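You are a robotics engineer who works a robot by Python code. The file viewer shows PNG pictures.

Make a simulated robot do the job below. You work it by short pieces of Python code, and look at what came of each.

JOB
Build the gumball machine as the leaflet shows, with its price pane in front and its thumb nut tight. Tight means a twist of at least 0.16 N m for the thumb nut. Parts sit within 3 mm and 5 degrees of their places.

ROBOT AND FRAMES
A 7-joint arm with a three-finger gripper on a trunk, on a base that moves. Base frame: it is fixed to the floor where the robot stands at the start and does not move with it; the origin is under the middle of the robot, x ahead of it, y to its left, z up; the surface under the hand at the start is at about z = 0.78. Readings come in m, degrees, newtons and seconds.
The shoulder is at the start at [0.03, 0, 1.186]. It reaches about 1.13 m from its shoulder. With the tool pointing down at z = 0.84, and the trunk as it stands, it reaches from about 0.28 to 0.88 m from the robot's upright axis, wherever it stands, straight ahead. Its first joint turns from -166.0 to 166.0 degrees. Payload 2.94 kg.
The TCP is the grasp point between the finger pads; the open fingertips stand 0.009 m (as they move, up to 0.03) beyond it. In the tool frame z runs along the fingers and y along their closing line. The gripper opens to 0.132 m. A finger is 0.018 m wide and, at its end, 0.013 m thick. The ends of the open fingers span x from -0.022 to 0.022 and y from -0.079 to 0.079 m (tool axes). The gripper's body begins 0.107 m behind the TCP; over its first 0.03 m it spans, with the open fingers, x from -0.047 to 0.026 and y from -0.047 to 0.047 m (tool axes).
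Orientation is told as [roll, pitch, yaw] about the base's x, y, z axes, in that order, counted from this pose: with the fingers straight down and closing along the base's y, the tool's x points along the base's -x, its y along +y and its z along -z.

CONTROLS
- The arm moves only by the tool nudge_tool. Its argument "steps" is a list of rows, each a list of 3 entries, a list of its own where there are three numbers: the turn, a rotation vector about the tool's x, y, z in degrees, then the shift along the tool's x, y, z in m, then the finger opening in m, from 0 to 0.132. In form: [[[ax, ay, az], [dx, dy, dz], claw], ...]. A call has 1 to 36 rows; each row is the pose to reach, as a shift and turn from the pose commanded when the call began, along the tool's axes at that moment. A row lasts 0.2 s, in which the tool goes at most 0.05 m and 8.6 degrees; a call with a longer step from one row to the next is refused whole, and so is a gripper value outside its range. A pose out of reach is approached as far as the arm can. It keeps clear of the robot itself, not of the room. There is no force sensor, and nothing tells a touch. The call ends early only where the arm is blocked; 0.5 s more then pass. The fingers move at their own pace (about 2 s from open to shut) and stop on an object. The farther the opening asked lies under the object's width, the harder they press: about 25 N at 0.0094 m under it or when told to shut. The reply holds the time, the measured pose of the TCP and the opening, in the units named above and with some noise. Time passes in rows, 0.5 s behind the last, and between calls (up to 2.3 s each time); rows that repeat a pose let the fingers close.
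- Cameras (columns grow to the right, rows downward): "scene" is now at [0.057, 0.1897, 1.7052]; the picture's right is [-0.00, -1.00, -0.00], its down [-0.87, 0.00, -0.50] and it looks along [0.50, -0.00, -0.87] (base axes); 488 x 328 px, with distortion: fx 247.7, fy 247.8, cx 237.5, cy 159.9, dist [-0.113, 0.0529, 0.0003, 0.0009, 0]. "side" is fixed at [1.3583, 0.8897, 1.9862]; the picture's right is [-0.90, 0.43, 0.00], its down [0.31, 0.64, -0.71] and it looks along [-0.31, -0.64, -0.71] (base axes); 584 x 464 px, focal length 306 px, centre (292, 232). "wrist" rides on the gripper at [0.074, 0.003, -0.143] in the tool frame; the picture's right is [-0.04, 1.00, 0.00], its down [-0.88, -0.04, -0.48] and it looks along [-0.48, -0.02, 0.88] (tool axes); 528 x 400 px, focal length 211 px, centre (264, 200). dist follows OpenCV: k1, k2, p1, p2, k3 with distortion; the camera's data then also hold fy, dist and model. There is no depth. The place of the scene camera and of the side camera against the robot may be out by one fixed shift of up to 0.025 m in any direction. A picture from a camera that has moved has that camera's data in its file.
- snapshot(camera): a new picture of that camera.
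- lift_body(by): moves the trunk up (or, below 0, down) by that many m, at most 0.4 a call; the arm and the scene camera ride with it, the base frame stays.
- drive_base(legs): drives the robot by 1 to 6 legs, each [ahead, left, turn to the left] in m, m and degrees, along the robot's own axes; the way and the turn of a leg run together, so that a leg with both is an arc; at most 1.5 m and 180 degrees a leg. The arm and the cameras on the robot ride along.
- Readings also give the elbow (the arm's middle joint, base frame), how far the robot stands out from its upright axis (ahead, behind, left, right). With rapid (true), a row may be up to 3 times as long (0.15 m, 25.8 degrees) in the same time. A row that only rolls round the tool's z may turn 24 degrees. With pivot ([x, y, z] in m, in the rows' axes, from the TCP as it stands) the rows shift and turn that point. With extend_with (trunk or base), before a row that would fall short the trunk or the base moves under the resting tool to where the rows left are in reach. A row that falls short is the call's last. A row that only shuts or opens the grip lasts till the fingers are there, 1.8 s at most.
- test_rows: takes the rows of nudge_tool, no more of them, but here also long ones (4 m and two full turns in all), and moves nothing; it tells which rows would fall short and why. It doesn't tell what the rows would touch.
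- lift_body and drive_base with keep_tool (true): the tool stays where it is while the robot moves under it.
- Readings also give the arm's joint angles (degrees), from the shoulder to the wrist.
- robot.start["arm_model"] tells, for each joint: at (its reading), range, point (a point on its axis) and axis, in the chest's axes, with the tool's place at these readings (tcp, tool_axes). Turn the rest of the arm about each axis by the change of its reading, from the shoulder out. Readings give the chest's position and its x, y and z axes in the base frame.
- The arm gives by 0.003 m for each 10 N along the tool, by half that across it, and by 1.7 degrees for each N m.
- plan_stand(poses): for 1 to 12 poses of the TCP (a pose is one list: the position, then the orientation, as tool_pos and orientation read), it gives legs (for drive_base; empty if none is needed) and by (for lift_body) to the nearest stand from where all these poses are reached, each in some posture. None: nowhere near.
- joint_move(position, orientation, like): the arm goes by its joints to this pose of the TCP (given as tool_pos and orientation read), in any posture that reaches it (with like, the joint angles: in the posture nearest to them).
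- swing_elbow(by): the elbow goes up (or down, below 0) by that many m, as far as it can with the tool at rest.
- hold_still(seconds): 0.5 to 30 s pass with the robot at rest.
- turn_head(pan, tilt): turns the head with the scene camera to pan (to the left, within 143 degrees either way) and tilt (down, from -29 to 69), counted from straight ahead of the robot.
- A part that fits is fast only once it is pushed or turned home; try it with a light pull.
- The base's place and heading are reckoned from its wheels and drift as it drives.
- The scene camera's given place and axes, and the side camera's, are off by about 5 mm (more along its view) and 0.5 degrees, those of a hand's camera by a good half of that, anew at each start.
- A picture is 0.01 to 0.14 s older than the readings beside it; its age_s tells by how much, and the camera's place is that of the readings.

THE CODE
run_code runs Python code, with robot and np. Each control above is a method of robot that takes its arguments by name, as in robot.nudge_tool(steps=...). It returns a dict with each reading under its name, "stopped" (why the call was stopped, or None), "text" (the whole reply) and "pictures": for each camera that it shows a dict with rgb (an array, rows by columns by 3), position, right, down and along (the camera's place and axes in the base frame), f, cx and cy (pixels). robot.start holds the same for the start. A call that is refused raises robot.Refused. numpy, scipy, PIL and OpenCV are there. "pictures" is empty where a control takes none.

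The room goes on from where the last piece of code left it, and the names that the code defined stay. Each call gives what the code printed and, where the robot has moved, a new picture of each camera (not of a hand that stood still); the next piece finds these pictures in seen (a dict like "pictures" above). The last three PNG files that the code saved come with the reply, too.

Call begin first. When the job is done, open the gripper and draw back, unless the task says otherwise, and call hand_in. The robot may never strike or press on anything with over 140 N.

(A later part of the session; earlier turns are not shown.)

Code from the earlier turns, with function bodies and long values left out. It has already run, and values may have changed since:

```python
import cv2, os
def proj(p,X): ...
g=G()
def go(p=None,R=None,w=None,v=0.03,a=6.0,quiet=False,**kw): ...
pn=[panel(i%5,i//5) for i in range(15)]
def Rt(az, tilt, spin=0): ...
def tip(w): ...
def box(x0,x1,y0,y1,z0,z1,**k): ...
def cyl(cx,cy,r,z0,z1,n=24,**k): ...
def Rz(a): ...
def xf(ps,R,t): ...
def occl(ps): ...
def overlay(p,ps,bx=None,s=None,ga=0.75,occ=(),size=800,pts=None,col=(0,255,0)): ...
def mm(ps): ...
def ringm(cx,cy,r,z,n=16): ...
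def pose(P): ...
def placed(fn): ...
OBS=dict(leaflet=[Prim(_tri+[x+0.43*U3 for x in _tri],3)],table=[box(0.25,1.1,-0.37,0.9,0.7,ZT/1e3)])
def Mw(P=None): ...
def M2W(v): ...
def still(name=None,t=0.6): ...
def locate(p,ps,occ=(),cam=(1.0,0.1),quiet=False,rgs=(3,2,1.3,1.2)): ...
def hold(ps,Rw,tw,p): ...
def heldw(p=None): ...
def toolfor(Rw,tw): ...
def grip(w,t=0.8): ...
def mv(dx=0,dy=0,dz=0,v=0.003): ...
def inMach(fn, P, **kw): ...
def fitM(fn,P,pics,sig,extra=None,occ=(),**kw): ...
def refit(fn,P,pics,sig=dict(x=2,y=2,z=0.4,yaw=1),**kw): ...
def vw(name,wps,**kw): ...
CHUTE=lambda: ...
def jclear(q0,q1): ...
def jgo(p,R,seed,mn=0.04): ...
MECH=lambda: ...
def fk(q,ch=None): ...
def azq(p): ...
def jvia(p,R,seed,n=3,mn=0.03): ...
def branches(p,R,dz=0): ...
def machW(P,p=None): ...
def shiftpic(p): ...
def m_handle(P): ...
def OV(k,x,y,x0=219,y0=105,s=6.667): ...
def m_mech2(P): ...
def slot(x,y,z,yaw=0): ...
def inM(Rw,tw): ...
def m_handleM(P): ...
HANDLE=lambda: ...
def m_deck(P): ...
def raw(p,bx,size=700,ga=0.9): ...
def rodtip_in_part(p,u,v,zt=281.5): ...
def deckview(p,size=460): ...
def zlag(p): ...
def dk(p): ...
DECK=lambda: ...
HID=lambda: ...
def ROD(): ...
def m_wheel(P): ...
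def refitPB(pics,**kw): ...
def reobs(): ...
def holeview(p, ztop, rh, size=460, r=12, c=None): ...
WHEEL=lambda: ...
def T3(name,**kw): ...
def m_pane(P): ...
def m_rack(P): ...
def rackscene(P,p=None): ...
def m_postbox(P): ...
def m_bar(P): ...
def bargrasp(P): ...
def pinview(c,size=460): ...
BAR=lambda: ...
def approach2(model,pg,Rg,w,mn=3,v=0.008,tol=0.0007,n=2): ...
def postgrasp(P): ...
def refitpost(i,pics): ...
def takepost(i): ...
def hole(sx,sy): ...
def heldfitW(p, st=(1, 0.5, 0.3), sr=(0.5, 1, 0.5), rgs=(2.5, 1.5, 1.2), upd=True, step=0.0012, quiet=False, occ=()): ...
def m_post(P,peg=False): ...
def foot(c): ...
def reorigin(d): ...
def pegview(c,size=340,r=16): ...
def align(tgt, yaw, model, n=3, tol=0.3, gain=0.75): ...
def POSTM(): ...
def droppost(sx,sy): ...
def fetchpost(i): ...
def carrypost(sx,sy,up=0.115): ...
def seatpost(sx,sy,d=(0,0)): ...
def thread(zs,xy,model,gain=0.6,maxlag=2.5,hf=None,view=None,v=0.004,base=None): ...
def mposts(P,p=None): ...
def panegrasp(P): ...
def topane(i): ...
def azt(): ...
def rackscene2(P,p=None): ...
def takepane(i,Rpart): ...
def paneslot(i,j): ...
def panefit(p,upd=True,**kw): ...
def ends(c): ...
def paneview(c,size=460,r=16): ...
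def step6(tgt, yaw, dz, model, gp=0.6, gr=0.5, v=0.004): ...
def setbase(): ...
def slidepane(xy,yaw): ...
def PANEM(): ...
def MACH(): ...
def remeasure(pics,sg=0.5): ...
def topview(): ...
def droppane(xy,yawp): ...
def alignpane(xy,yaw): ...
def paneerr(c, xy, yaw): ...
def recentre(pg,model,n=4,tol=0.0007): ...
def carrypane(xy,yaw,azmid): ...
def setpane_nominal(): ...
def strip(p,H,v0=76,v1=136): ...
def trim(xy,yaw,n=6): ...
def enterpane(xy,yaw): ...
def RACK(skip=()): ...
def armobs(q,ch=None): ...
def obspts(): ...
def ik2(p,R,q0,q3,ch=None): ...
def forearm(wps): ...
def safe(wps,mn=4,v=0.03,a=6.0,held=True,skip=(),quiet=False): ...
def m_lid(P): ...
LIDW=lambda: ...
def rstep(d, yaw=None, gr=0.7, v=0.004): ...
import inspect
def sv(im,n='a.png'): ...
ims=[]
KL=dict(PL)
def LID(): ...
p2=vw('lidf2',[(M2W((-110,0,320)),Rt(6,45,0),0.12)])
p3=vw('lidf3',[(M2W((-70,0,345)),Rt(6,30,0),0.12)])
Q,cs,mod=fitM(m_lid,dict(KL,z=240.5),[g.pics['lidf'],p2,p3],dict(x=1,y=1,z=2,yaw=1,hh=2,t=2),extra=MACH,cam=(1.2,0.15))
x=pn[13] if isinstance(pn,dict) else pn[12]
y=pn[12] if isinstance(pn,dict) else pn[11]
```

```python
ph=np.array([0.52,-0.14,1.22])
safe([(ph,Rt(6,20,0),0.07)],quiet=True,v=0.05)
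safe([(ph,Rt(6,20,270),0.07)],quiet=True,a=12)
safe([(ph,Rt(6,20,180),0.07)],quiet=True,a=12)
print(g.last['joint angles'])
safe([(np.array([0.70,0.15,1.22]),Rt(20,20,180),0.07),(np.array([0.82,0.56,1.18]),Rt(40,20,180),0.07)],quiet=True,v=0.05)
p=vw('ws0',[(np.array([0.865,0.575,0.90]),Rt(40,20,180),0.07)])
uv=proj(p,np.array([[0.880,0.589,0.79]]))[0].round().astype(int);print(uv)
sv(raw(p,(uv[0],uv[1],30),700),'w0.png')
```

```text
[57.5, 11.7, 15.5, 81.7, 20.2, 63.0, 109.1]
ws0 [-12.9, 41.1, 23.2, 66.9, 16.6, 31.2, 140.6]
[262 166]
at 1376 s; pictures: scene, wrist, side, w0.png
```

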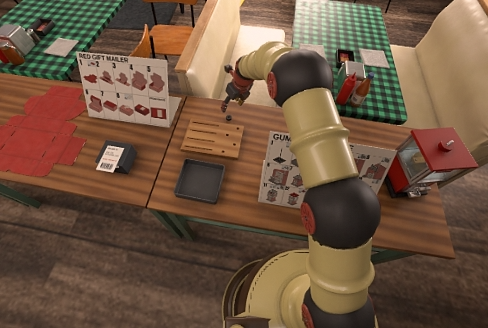

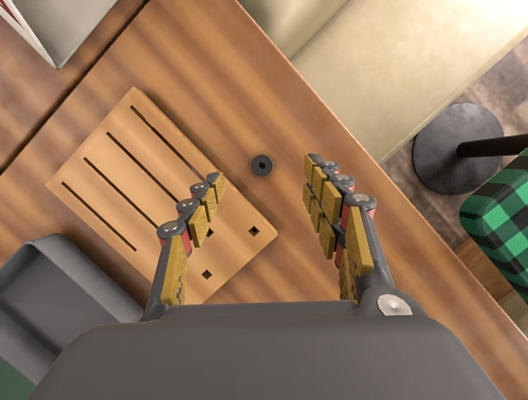

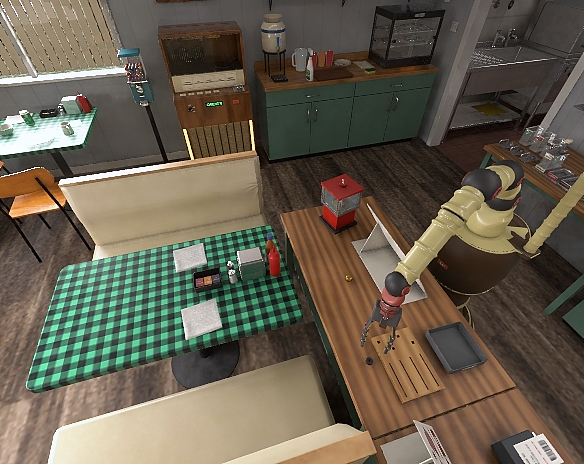

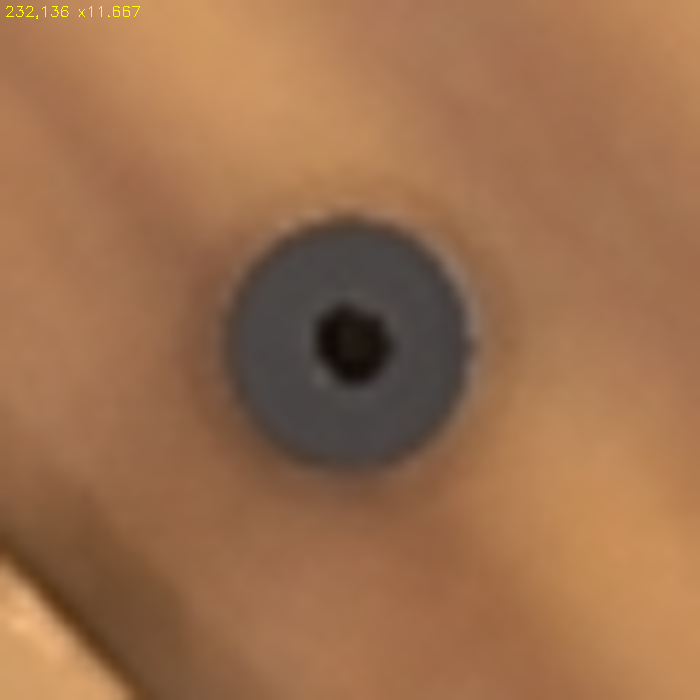

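```python
def m_wash(P): return [cyl(0,0,P['r'],-P['h'],0,24),ringm(0,0,P['cr'],0.12,12)]
p1=vw('ws1',[(np.array([0.895,0.600,0.845]),Rt(38,0,180),0.07)])
p2=vw('ws2',[(np.array([0.845,0.565,0.85]),Rt(38,42,180),0.07)])
PWs=dict(x=880.,y=589.,z=790.,yaw=0.,r=13.7,h=8.,cr=4.4)
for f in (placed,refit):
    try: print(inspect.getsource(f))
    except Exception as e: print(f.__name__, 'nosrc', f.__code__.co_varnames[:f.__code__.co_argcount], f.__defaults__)
ims=[]
for k in ('ws0','ws1','ws2'):
    q=g.pics[k];uv=proj(q,np.array([[0.880,0.589,0.786]]))[0].round().astype(int);ims.append(overlay(q,placed(m_wash)(PWs),(uv[0],uv[1],25),size=500))
sv(np.hstack(ims),'w1.png')
```

```text
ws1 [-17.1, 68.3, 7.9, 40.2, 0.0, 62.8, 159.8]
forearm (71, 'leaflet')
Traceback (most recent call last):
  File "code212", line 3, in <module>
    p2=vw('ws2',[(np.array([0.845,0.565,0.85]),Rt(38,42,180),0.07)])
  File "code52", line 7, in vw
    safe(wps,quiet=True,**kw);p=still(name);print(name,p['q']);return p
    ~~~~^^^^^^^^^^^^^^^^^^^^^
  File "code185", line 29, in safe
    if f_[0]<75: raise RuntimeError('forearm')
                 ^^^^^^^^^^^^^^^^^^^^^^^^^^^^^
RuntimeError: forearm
at 1378 s; pictures: scene, wrist, side
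```

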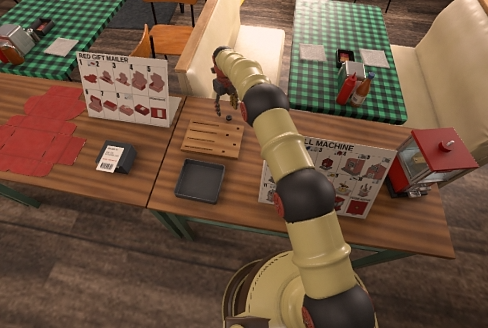

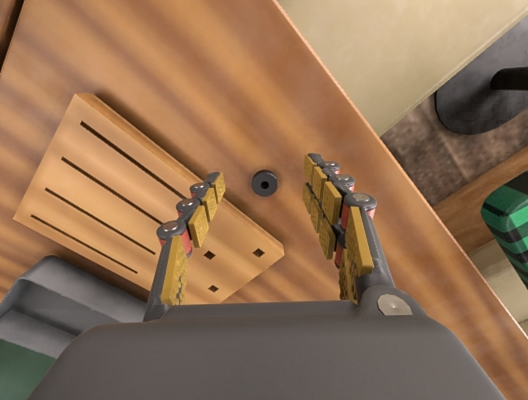

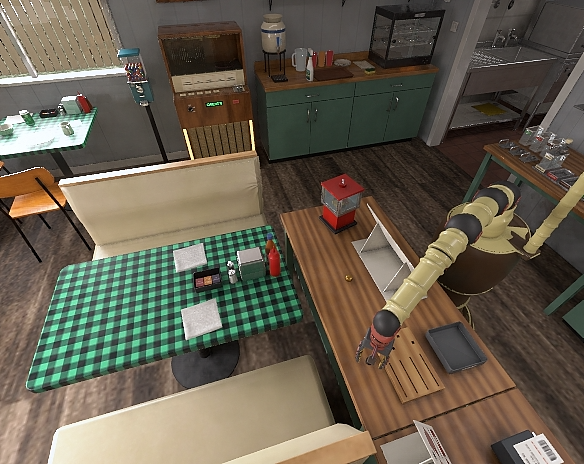

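```python
def m_wash(P): return [cyl(0,0,P['r'],-P['h'],0,24),ringm(0,0,P['cr'],0.12,12)]
PWs=dict(x=880.,y=589.,z=790.,yaw=0.,r=13.7,h=8.,cr=4.4)
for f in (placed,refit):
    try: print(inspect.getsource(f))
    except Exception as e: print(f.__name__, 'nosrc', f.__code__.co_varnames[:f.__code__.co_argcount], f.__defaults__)
p2=vw('ws2',[(np.array([0.835,0.555,0.85]),Rt(38,12,180),0.07)])
ims=[]
for k in ('ws0','ws1','ws2'):
    q=g.pics[k];uv=proj(q,np.array([[0.880,0.589,0.786]]))[0].round().astype(int);ims.append(overlay(q,placed(m_wash)(PWs),(uv[0],uv[1],25),size=500))
sv(np.hstack(ims),'w1.png')
```

```text
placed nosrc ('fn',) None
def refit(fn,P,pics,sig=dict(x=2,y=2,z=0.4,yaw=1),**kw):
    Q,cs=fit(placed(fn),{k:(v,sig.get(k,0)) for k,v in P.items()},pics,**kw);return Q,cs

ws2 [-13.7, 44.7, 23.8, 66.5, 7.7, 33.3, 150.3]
at 1381 s; pictures: scene, wrist, side, w1.png
```

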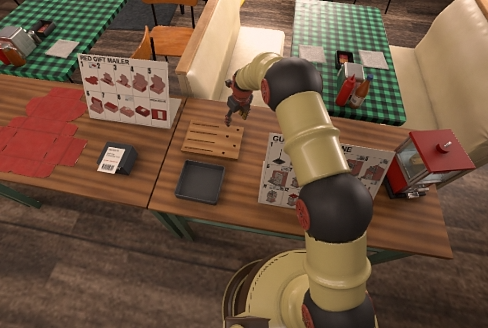

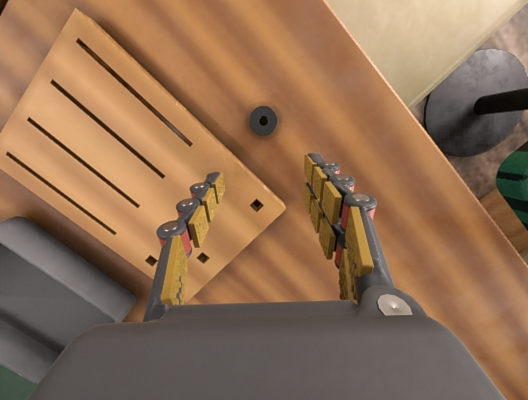

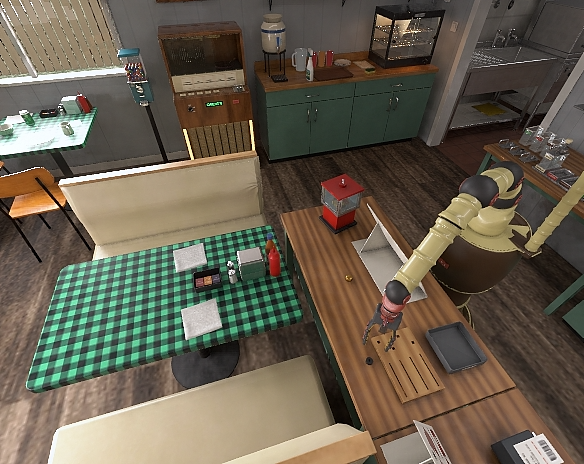

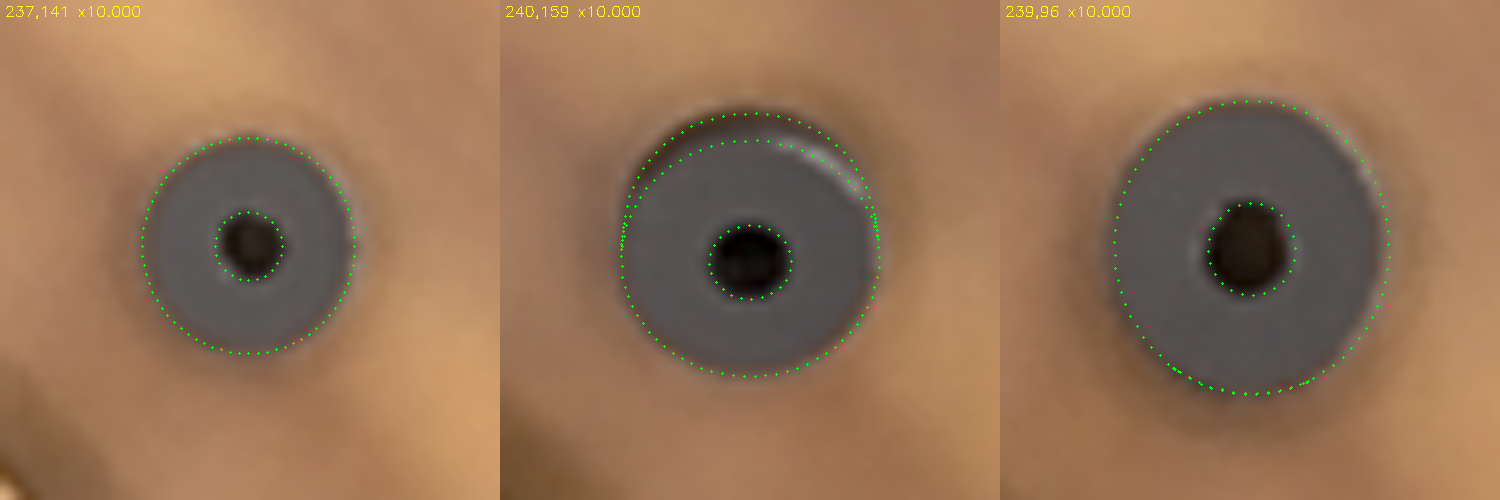

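```python
PWs,cs=refit(m_wash,PWs,[g.pics[k] for k in('ws0','ws1','ws2')],dict(x=2,y=2,z=2,r=1,h=2,cr=0.5),step=0.0012)
print(PWs)
Rg=Rt(35,8,180);w=0.048
# lowest finger corner 1.5 mm above the table
zt=PWs['z']-PWs['h'];print('table here',zt)
```

```text
fit n=361 med=0.15 x=879.69(0.42) y=589.29(0.41) z=789.84(1.34) r=13.91(0.10) h=9.10(0.76) cr=4.36(0.13)
{'x': np.float64(879.6917611500453), 'y': np.float64(589.292464366698), 'z': np.float64(789.8384855009433), 'yaw': 0.0, 'r': np.float64(13.905249810708888), 'h': np.float64(9.097669793324537), 'cr': np.float64(4.356084595450613)}
table here 780.7408157076188
at 1381 s; pictures: none, as the robot has not moved
```

```python
Rg=Rt(35,4,180);w=0.046
pg=np.array([PWs['x'],PWs['y'],784.8])*1e-3-Rg[:,2]*tip(0.028)
WM=lambda: placed(m_wash)(PWs)
safe([(pg+[0,0,0.04],Rg,w)],quiet=True)
c=approach2(WM,pg+[0,0,0.012],Rg,w,mn=3)
print(g.last['joint angles'],g.pc-pg)
sv(overlay(c,WM(),(264,185,50),size=700),'w2.png')
```

```text
grasp err [0.4 1.9 4.2] reading [0.  2.4 4.1] [-0.19 -0.24 -0.02]
 grasp err [-0.5 -0.3  0.5] reading [-1.1  0.1  0.4] [-0.17 -0.24 -0.06]
[-16.1, 61.6, 14.5, 48.8, 1.5, 50.8, 160.9] [-0.0003 -0.0015  0.0087]
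at 1386 s; pictures: scene, wrist, side, w2.png
```

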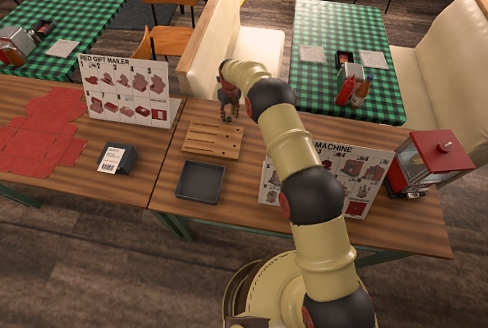

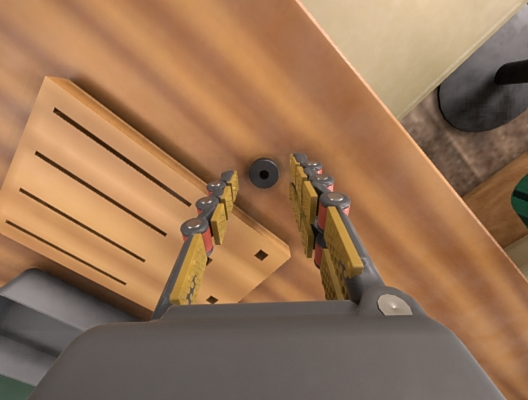

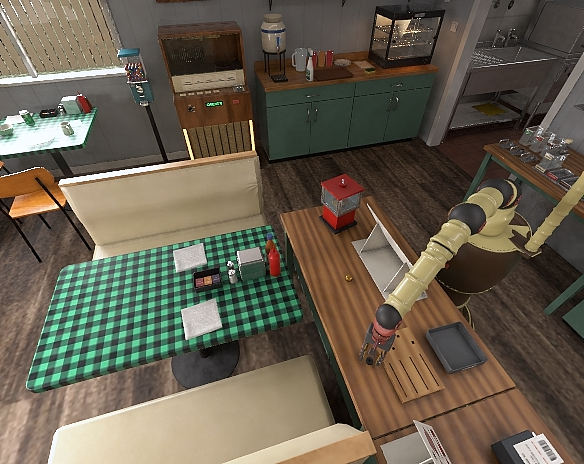

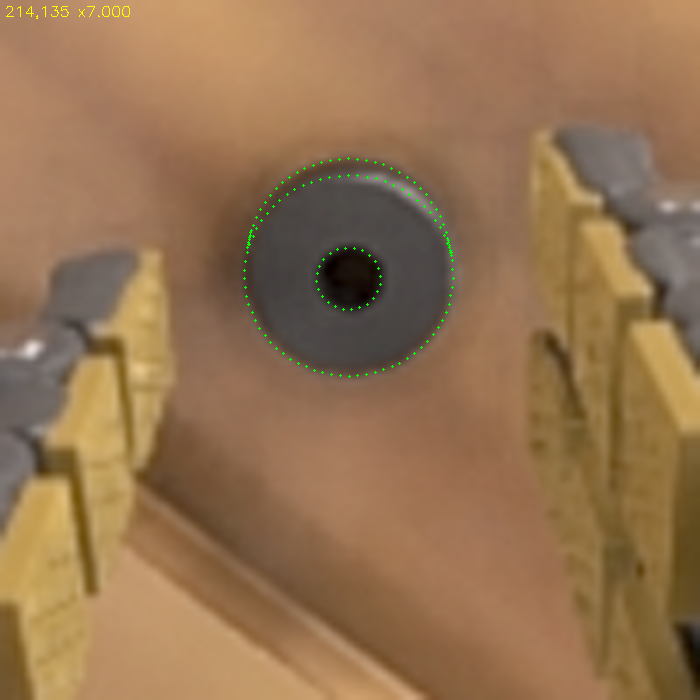

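```python
go(g.pc+[0.0003,0.0002,-0.008],quiet=True,v=0.008)
p=still();c=locate(p,WM(),quiet=True,cam=(0.9,0.12));e=c['tp']-pg;print((e*1000).round(1),((p['tp']-pg)*1000).round(1))
go(g.pc-np.array([0.6*e[0],0.6*e[1],e[2]-0.0003]),quiet=True,v=0.004)
p=still();c=locate(p,WM(),quiet=True,cam=(0.9,0.12));e=c['tp']-pg;print((e*1000).round(1),((p['tp']-pg)*1000).round(1),(c['tR'].T@e*1000).round(1))
sv(overlay(c,WM(),(264,185,50),size=700),'w3.png')
```

```text
[-1.  -0.4  3.7] [-0.5 -0.1  3.9]
[-0.1 -0.6 -1.3] [ 0.4 -0.1 -1.1] [-0.5  0.4  1.3]
at 1388 s; pictures: scene, wrist, side, w3.png
```

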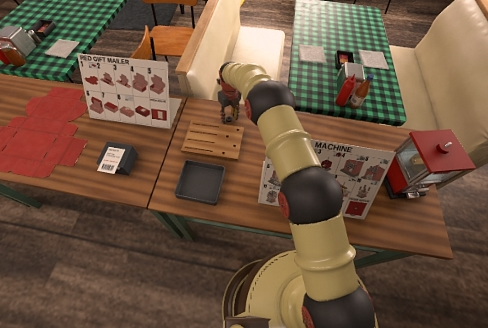

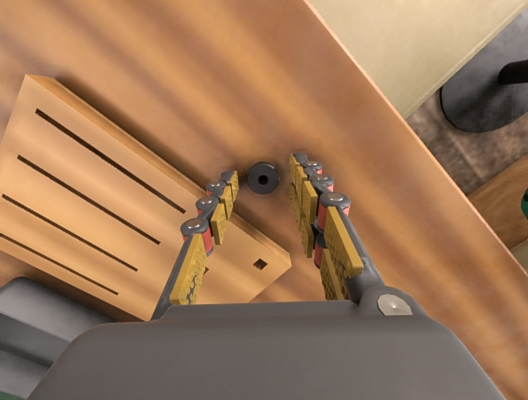

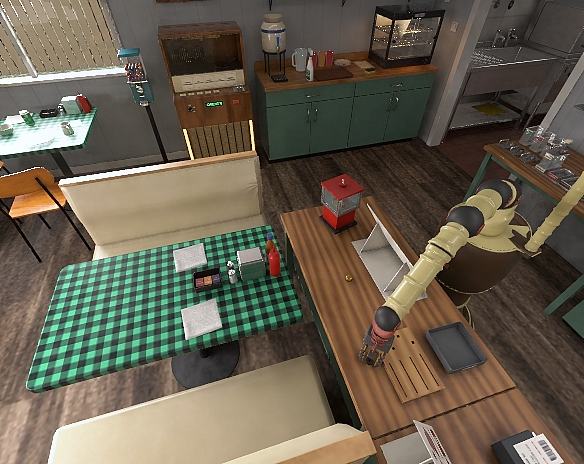

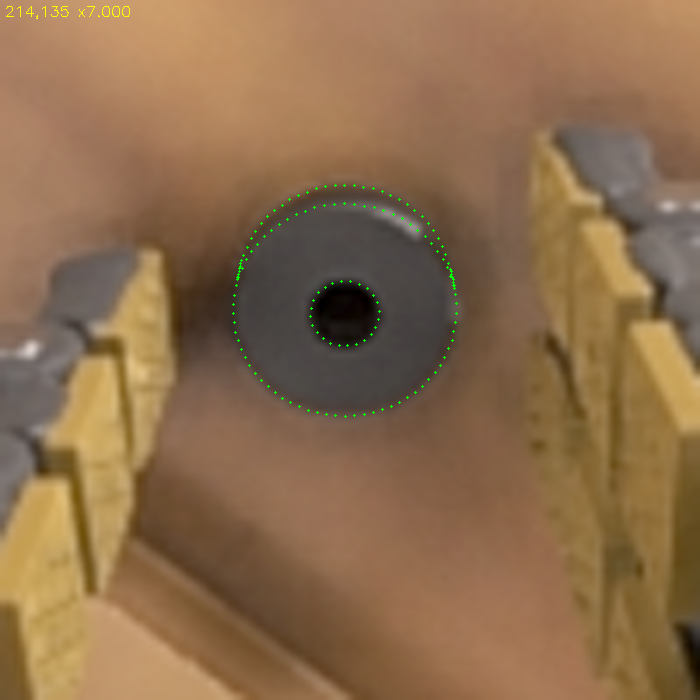

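```python
go(g.pc+[0,0,0.0007],quiet=True,v=0.004)
grip(0.032,0.8)
p=still();c=locate(p,WM(),quiet=True,cam=(0.9,0.12));print(((c['tp']-pg)*1000).round(1),((p['tp']-pg)*1000).round(1))
grip(0.016,1.0)
p=still();c=locate(p,WM(),quiet=True,cam=(0.9,0.12));print(((c['tp']-pg)*1000).round(1),((p['tp']-pg)*1000).round(1))
hold(mm(m_wash(PWs)),*pose(PWs),dict(c,width=p['width']))
a=overlay(c,WM(),(264,185,40),size=600)
go(g.pc+[0,0,0.025],quiet=True,v=0.015)
p=still();print(p['width'],g.held['t'])
Rw,tw=heldw(p)
b=overlay(p,xf(g.held['ps'],Rw,tw),(264,185,40),size=600)
sv(np.hstack([a,b]),'w4.png')
```

```text
width 0.032
[ 0.3 -0.7  1.2] [0.1 0.  1.2]
width 0.0268
[-0.4  0.2  0.9] [ 0.2 -0.1  0.9]
0.0268 [0.0005 0.0002 0.0256]
at 1395 s; pictures: scene, wrist, side, w4.png
```

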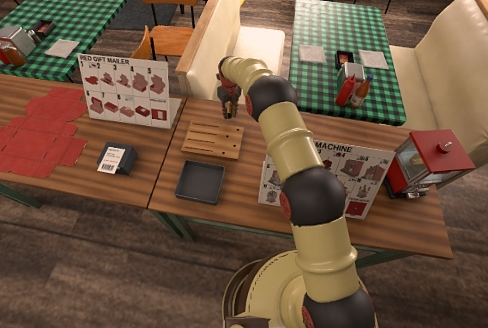

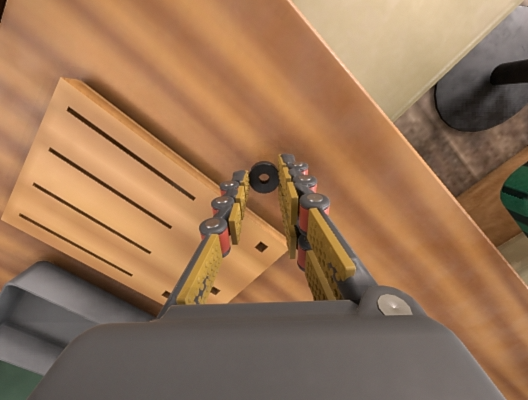

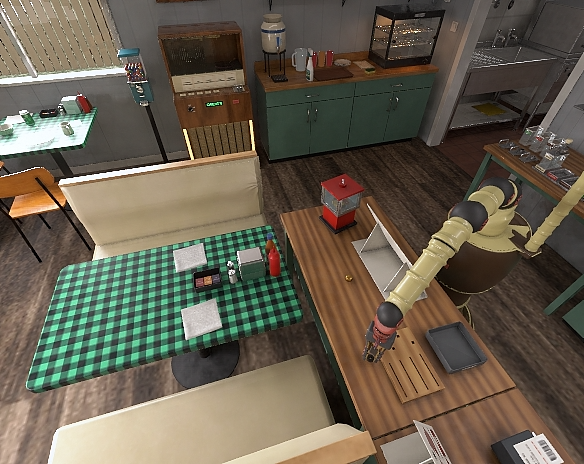

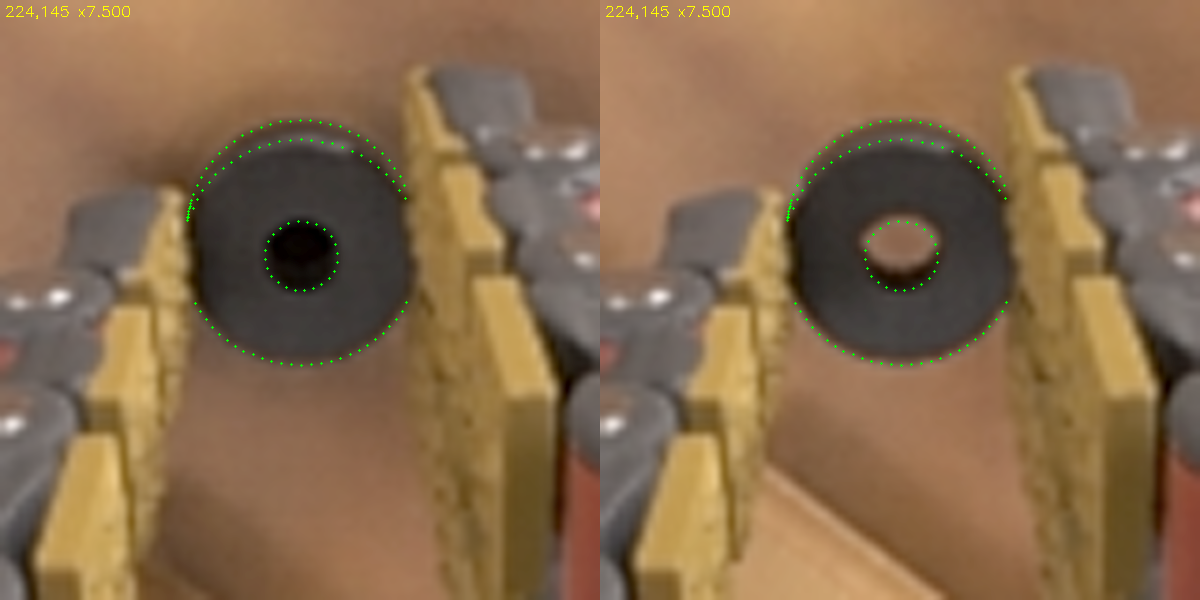

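```python
g.Rpart=Rz(-35)
ph,Rh=toolfor(Mw()[0]@g.Rpart,M2W((0,0,322)))
print(ph)
safe([(np.array([0.84,0.57,0.95]),g.Rc,None),(np.array([0.78,0.52,1.19]),g.Rc,None),(np.array([0.68,0.15,1.21]),Rt(20,4,180),None),(ph+[0,0,0.05],Rh,None)],quiet=True,v=0.035)
safe([(ph,Rh,None)],quiet=True,v=0.015)
p=still();print(p['width'],p['q'])
def MACH2(): return MACH()+LID()
c=locate(p,MACH2())
Rw,tw=heldw(c)
print(inM(Rw,tw))
sv(overlay(c,MACH2()+xf(g.held['ps'],Rw,tw),(264,170,110),size=900),'w5.png')
```

```text
[ 0.5699 -0.154   1.1417]
0.0268 [49.0, 24.0, 15.9, 72.1, 3.7, 64.9, 124.3]
fit n=296 med=0.22 
 located: vs reading [ 0.84 -0.14  1.99] vs cmd [-0.41  0.72  5.25] [-0.1  -0.29  0.04]
(array([ -0.21,   0.7 , 327.26]), array([-0.13, -0.28,  0.04]))
at 1405 s; pictures: scene, wrist, side, w5.png
```

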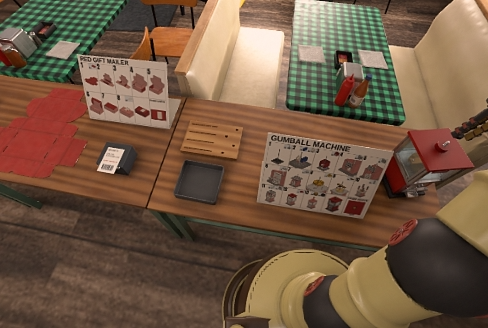

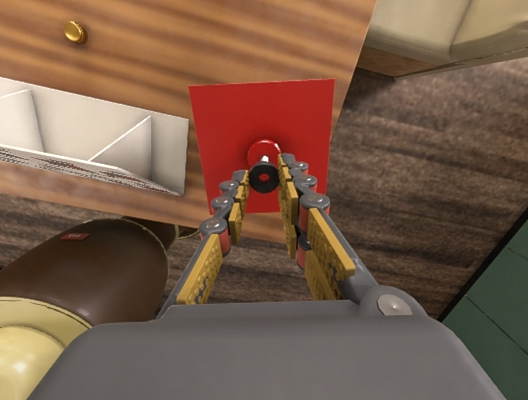

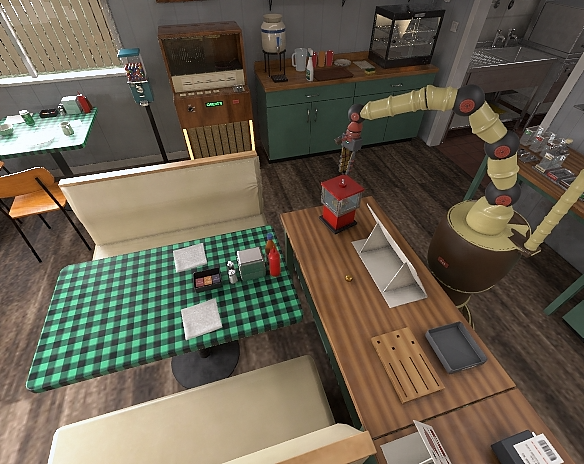

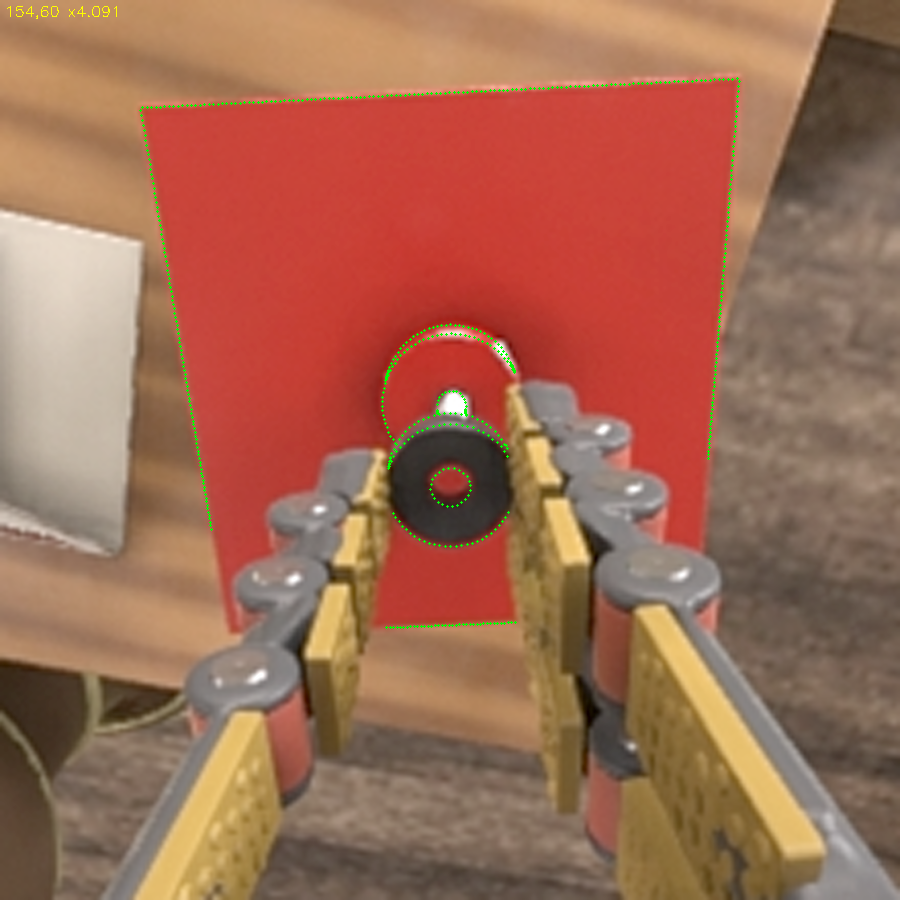

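```python
g.c=c
def wview(c,r=22,size=450):
    Rw,tw=heldw(c);uv=proj(c,tw[None])[0].round().astype(int);im=raw(c,(uv[0],uv[1],r),size);s=size/2/r
    a=np.arange(16)*np.pi/8
    for X,col in ((np.c_[0.0044*np.cos(a),0.0044*np.sin(a),0*a]@Rw.T+tw,(0,255,0)),(np.c_[0.0044*np.cos(a),0.0044*np.sin(a),0*a-0.0091]@Rw.T+tw,(255,255,0)),(np.array([M2W((3.2*np.cos(t),3.2*np.sin(t),281.5)) for t in a]),(0,255,255))):
        for u,v in (proj(c,X)-(uv-r))*s: cv2.circle(im,(int(u),int(v)),1,col,-1)
    return im
ims=thread([-14,-10,-6,-3],(0.3,0),MACH2,view=wview,maxlag=3,v=0.008)
sv(np.hstack(ims),'w6.png')
```

```text
part [ -0.44  -1.5  312.47] [-0.11 -0.25  0.04] moved -14.8 of -14.0 lag -0.8 | cmd [  0.31  -0.42 308.  ] | read [ -1.95  -1.81 311.03] 0.0268
part [  0.25   0.46 302.23] [-0.14 -0.2   0.03] moved -10.2 of -10.0 lag -1.0 | cmd [  0.75   0.48 298.  ] | read [ -0.5    0.27 300.28] 0.0268
part [  0.37   0.18 296.54] [-0.11 -0.25  0.04] moved -5.7 of -6.0 lag -0.7 | cmd [  0.78   0.2  292.  ] | read [ -0.92   0.25 294.53] 0.0268
part [  0.49   0.03 293.68] [-0.14 -0.25  0.03] moved -2.9 of -3.0 lag -0.6 | cmd [  0.74   0.1  289.  ] | read [ -1.1    0.39 292.19] 0.0268
at 1410 s; pictures: scene, wrist, side, w6.png
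```

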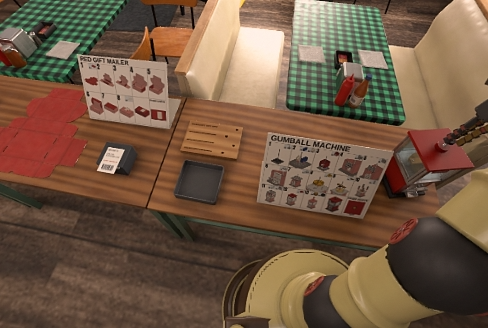

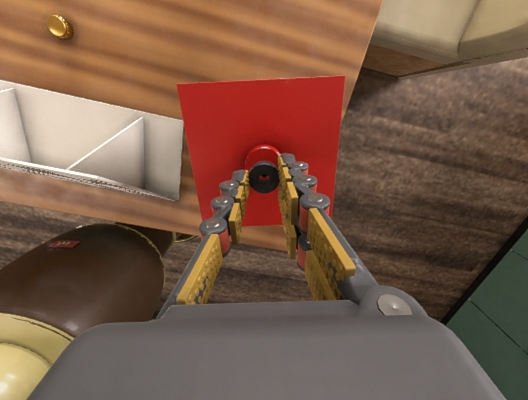

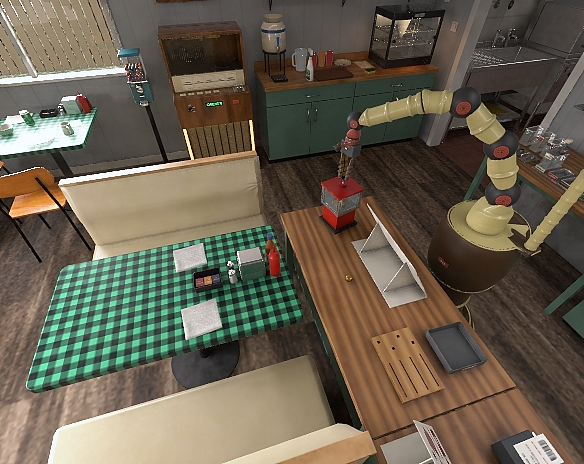

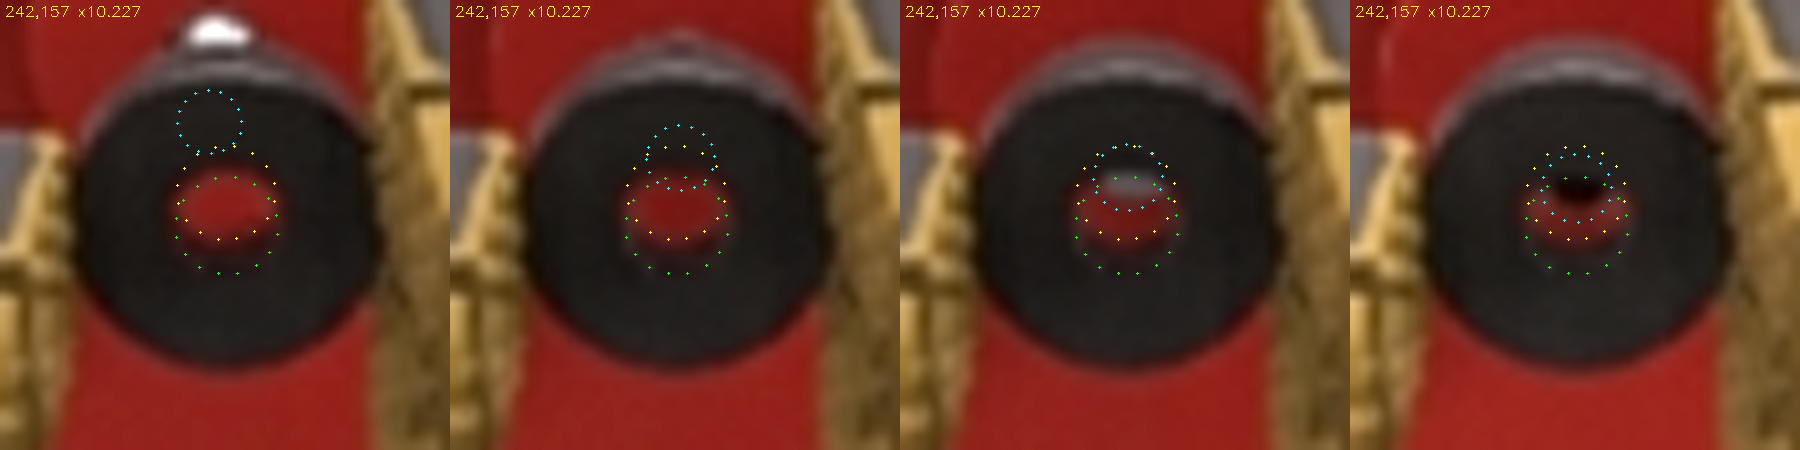

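```python
ims=thread([-2,-2,-2,-2],(0.9,0),MACH2,view=wview,maxlag=1.5,v=0.004)
sv(np.hstack(ims),'w7.png')
```

```text
part [  0.74  -0.28 291.53] [-0.16 -0.23  0.04] moved -2.2 of -2.0 lag -0.2 | cmd [  0.98   0.08 287.  ] | read [ -0.8    0.15 289.42] 0.0268
part [  1.     0.7  288.71] [-0.16 -0.33  0.04] moved -2.8 of -2.0 lag -1.0 | cmd [  1.08   0.25 285.  ] | read [ -1.34   1.31 287.79] 0.0268
part [  0.25  -0.54 287.33] [-0.08 -0.29  0.02] moved -1.4 of -2.0 lag -0.4 | cmd [  1.02  -0.17 283.  ] | read [ -0.62  -0.2  285.62] 0.0268
part [  1.05   0.06 284.78] [-0.12 -0.29 -0.01] moved -2.6 of -2.0 lag -0.9 | cmd [  1.41   0.15 281.  ] | read [ -0.03   0.03 282.88] 0.0268
at 1415 s; pictures: scene, wrist, side, w7.png
```

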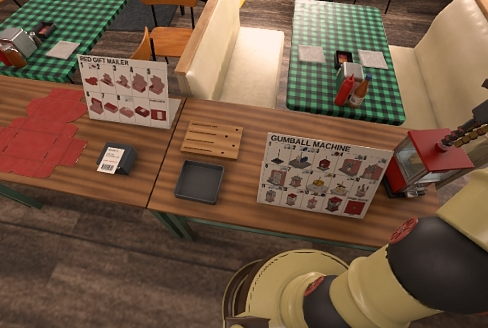

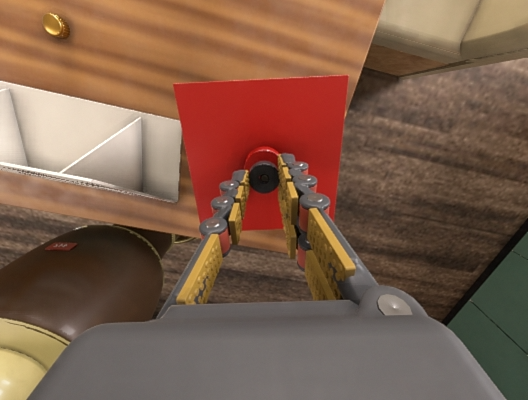

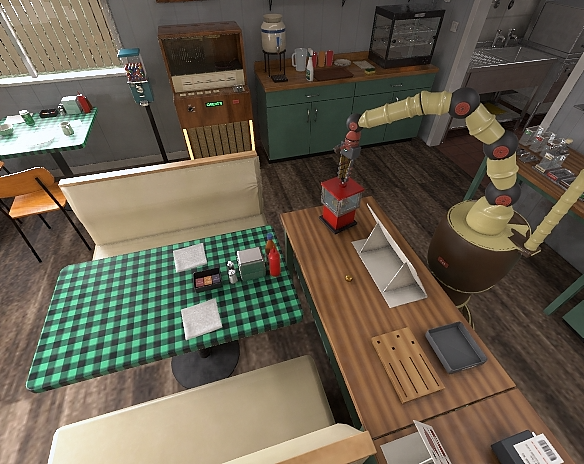

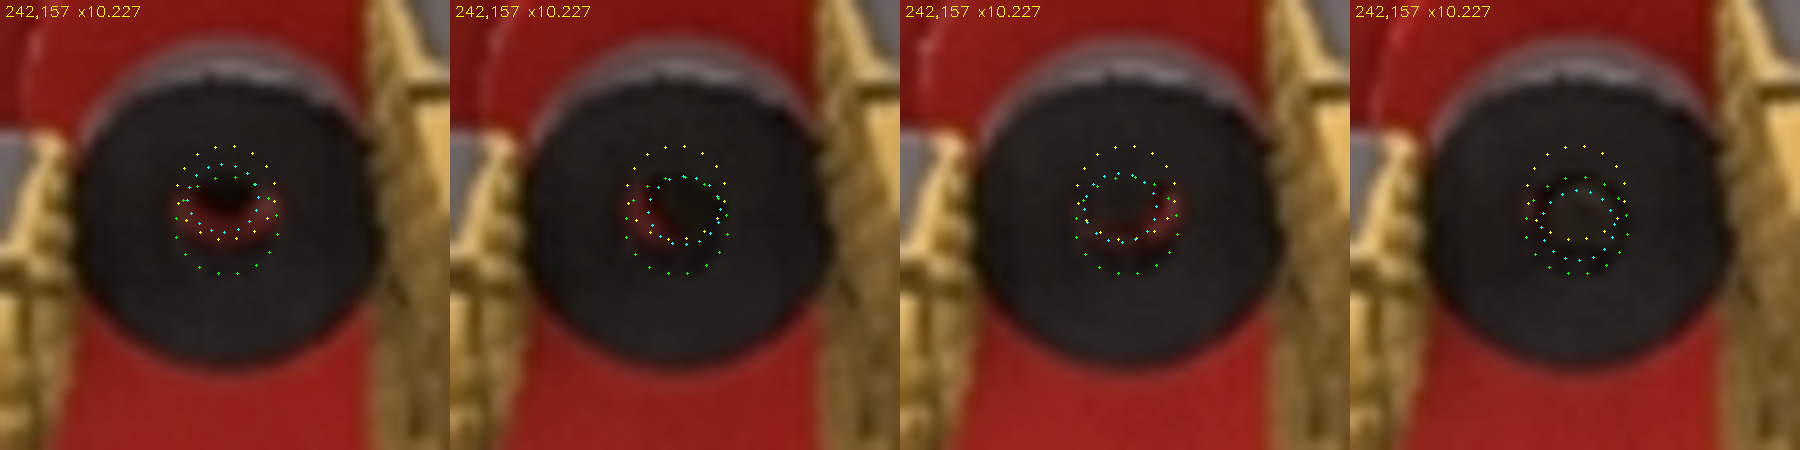

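```python
ims=thread([-4,-4,-4,-3,-2,-1.5,-1.5],(0.9,0),MACH2,view=lambda c:wview(c,size=260),maxlag=1.5,v=0.005)
sv(np.hstack(ims),'w8.png')
```

```text
part [  1.12  -0.25 281.72] [-0.03 -0.36 -0.01] moved -3.1 of -4.0 lag 0.9 | cmd [  1.32   0.11 277.  ] | read [ -0.39  -0.14 279.9 ] 0.0268
part [  1.49   0.56 277.67] [-0.13 -0.3  -0.04] moved -4.1 of -4.0 lag 0.9 | cmd [  1.19   0.26 273.  ] | read [  0.66   0.7  276.26] 0.0268
part [  1.12  -0.55 272.87] [-0.12 -0.24  0.01] moved -4.8 of -4.0 lag 0.1 | cmd [  0.83  -0.07 269.  ] | read [ -0.02  -0.45 271.41] 0.0268
part [  0.07  -0.44 270.12] [-0.14 -0.32  0.01] moved -2.8 of -3.0 lag 0.3 | cmd [  0.7    0.26 266.  ] | read [ -1.18  -0.37 268.86] 0.0268
part [  1.19  -0.01 269.05] [-0.15 -0.34 -0.02] moved -1.1 of -2.0 lag 1.3 | cmd [  1.2    0.52 264.  ] | read [  0.39   0.12 267.6 ] 0.0268
part [  1.19  -0.07 269.08] [-0.07 -0.33  0.01] moved 0.0 of -1.5 lag 2.8 | cmd [  1.03   0.53 262.5 ] | read [  0.45   0.02 267.55] 0.0268
lag
at 1421 s; pictures: scene, wrist, side, w8.png
```

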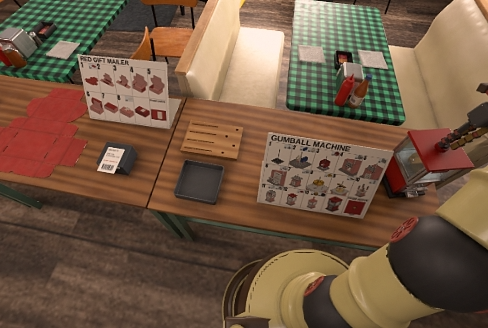

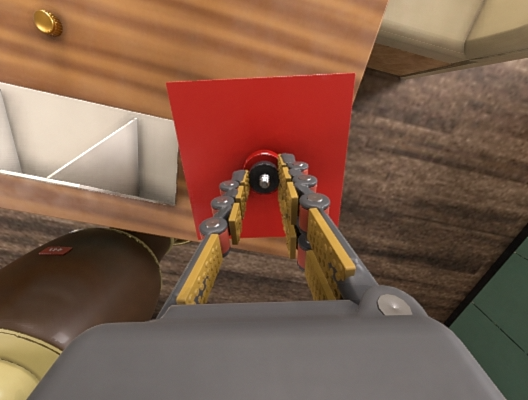

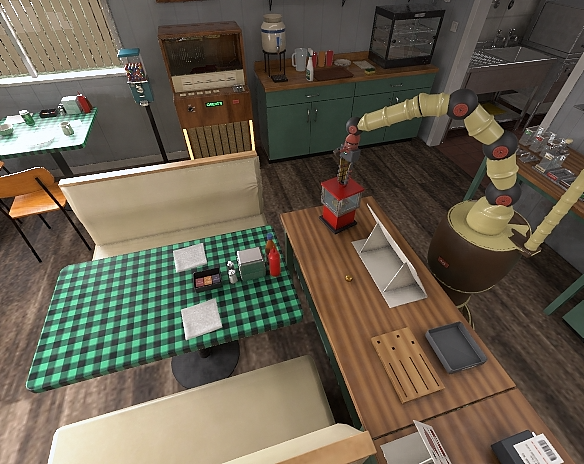

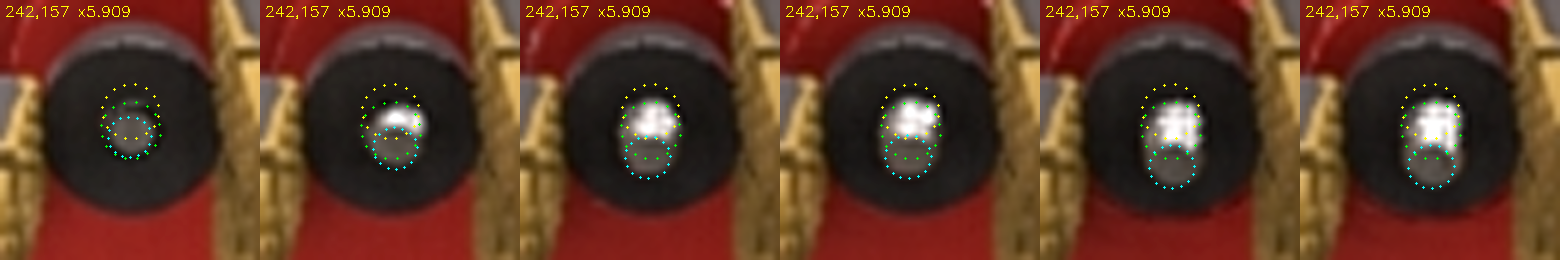

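```python
mv(0,0,2.0);p=still();print(inM(*heldw(p)))
grip(0.048,1.0);g.held=None
go(g.pc+[0,0,0.04],quiet=True,v=0.02)
p=still('wtop');c=locate(p,MACH2())
KW=dict(PWs,x=0.8,y=0,z=268.,yaw=0)
p2=vw('wtop2',[(M2W((-45,0,320)),Rt(6,50,180),0.07)])
Q,cs,mod=fitM(m_wash,KW,[p,p2],dict(x=1.5,y=1.5,z=2,h=1),extra=MACH2,cam=(1.2,0.15),step=0.0012)
sv(np.hstack([overlay(c,mod,tuple(proj(c,M2W((0,0,265))[None])[0].round().astype(int))+(35,),size=600) for c in cs]),'w9.png')
```

```text
(array([  0.82,   0.37, 267.61]), array([-0.14, -0.32, -0.04]))
width 0.0475
fit n=333 med=0.24 
 located: vs reading [1.5  0.27 2.77] vs cmd [-1.49  1.15  4.34] [-0.14 -0.32 -0.03]
wtop2 [68.1, 11.0, 33.5, 87.1, 66.1, 53.9, 62.0]
Traceback (most recent call last):
  File "code169", line 3, in MACH
    def MACH(): return BASE()+BODY()+CHUTE()+MECH()+HANDLE()+DECK()+WHEEL()+BAR()+POSTM()+occl(PANEM())
                                                                    ~~~~~^^
  File "code129", line 3, in <lambda>
    WHEEL=lambda: inMach(m_wheel,KW)(KW)
                  ~~~~~~~~~~~~~~~~~~^^^^
  File "code32", line 7, in <lambda>
    return lambda Q,p=None: xf(xf(mm(fn(Q)),*pose(Q)),*Mw())
                                     ~~^^^
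  File "code111", line 6, in m_wheel
    ps=[cyl(0,0,P['R'],0,P['t'],48),cyl(0,0,P['hr'],P['t'],P['hh'],24,skip='b'),ringm(0,0,P['cr'],P['hh']+.12,12)]
                ~^^^^^
KeyError: 'R'
at 1428 s; pictures: scene, wrist, side
```

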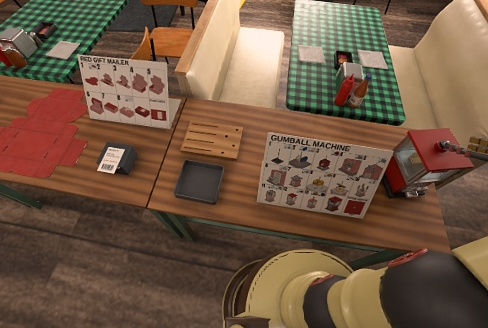

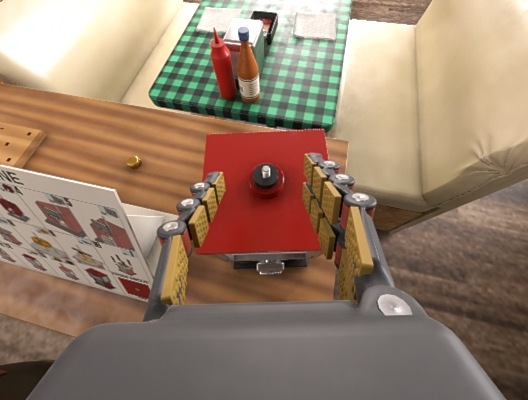

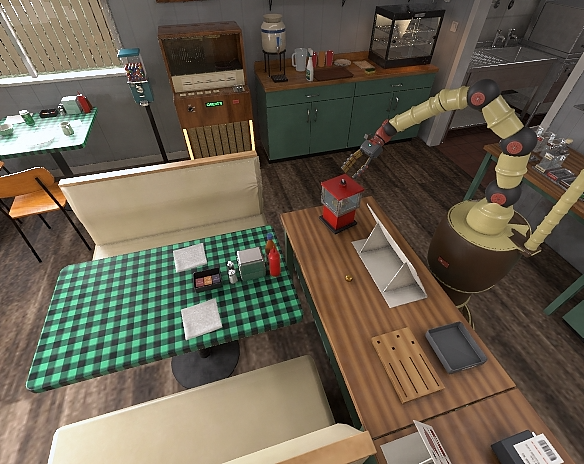

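```python
KWa=KW
WHEEL=lambda: occl(OBS['wheel'])
Q,cs,mod=fitM(m_wash,KWa,[g.pics['wtop'],g.pics['wtop2']],dict(x=1.5,y=1.5,z=2,h=1),extra=MACH2,cam=(1.2,0.15),step=0.0012)
sv(np.hstack([overlay(c,mod,tuple(proj(c,M2W((0,0,265))[None])[0].round().astype(int))+(35,),size=700) for c in cs]),'w9.png')
```

```text
fit n=2416 med=0.26 x=1.04(0.14) y=0.61(0.13) z=268.60(0.35) h=8.71(0.55)
at 1428 s; pictures: w9.png
```

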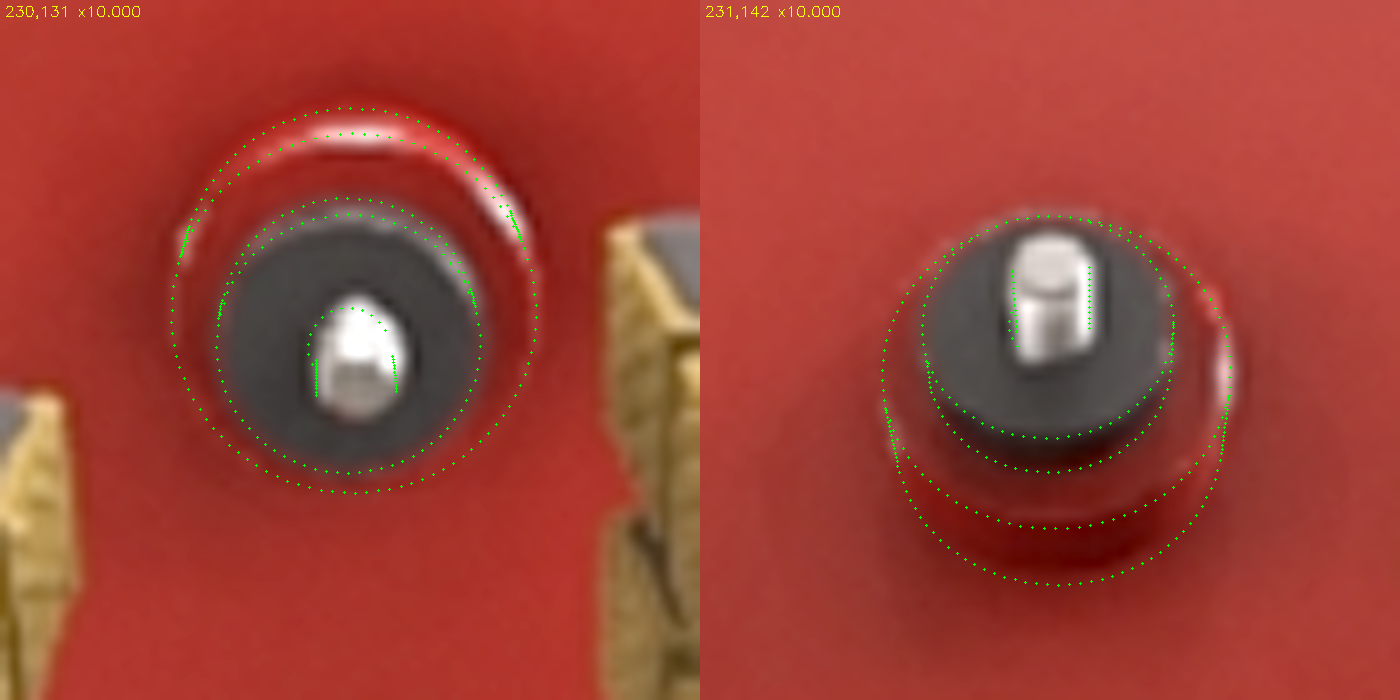

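```python
KWa=Q
def WASH(): return inMach(m_wash,KWa)(KWa)
OBS['washer']=WASH()
def ray(c,u,v):
    d=c['along']+c['right']*(u-c['cx'])/c['f']+c['down']*(v-c['cy'])/c['f'];return d/np.linalg.norm(d)
print(cs[0].keys())
```

```text
dict_keys(['position', 'right', 'down', 'along', 'f', 'cx', 'cy', 'age_s', 'rgb', 'tp', 'tR', 'width', 'q', 'chest', 'raw', 'fl'])
at 1428 s; pictures: none, as the robot has not moved
```

```python
csW=cs
safe([(M2W((-20,0,400)),Rt(6,15,180),0.07),(np.array([0.72,0.10,1.19]),Rt(10,10,180),0.07)],quiet=True,v=0.04)
p=vw('nu0',[(np.array([0.76,0.21,1.10]),Rt(10,5,180),0.07),(np.array([0.76,0.216,0.90]),Rt(10,5,180),0.07)])
uv=proj(p,np.array([[0.740,0.216,0.79]]))[0].round().astype(int);print(uv)
sv(raw(p,(uv[0],uv[1],30),700),'n0.png')
```

```text
nu0 [12.7, 31.9, 27.7, 77.9, 3.3, 37.2, 155.3]
[263 175]
at 1436 s; pictures: scene, wrist, side, n0.png
```

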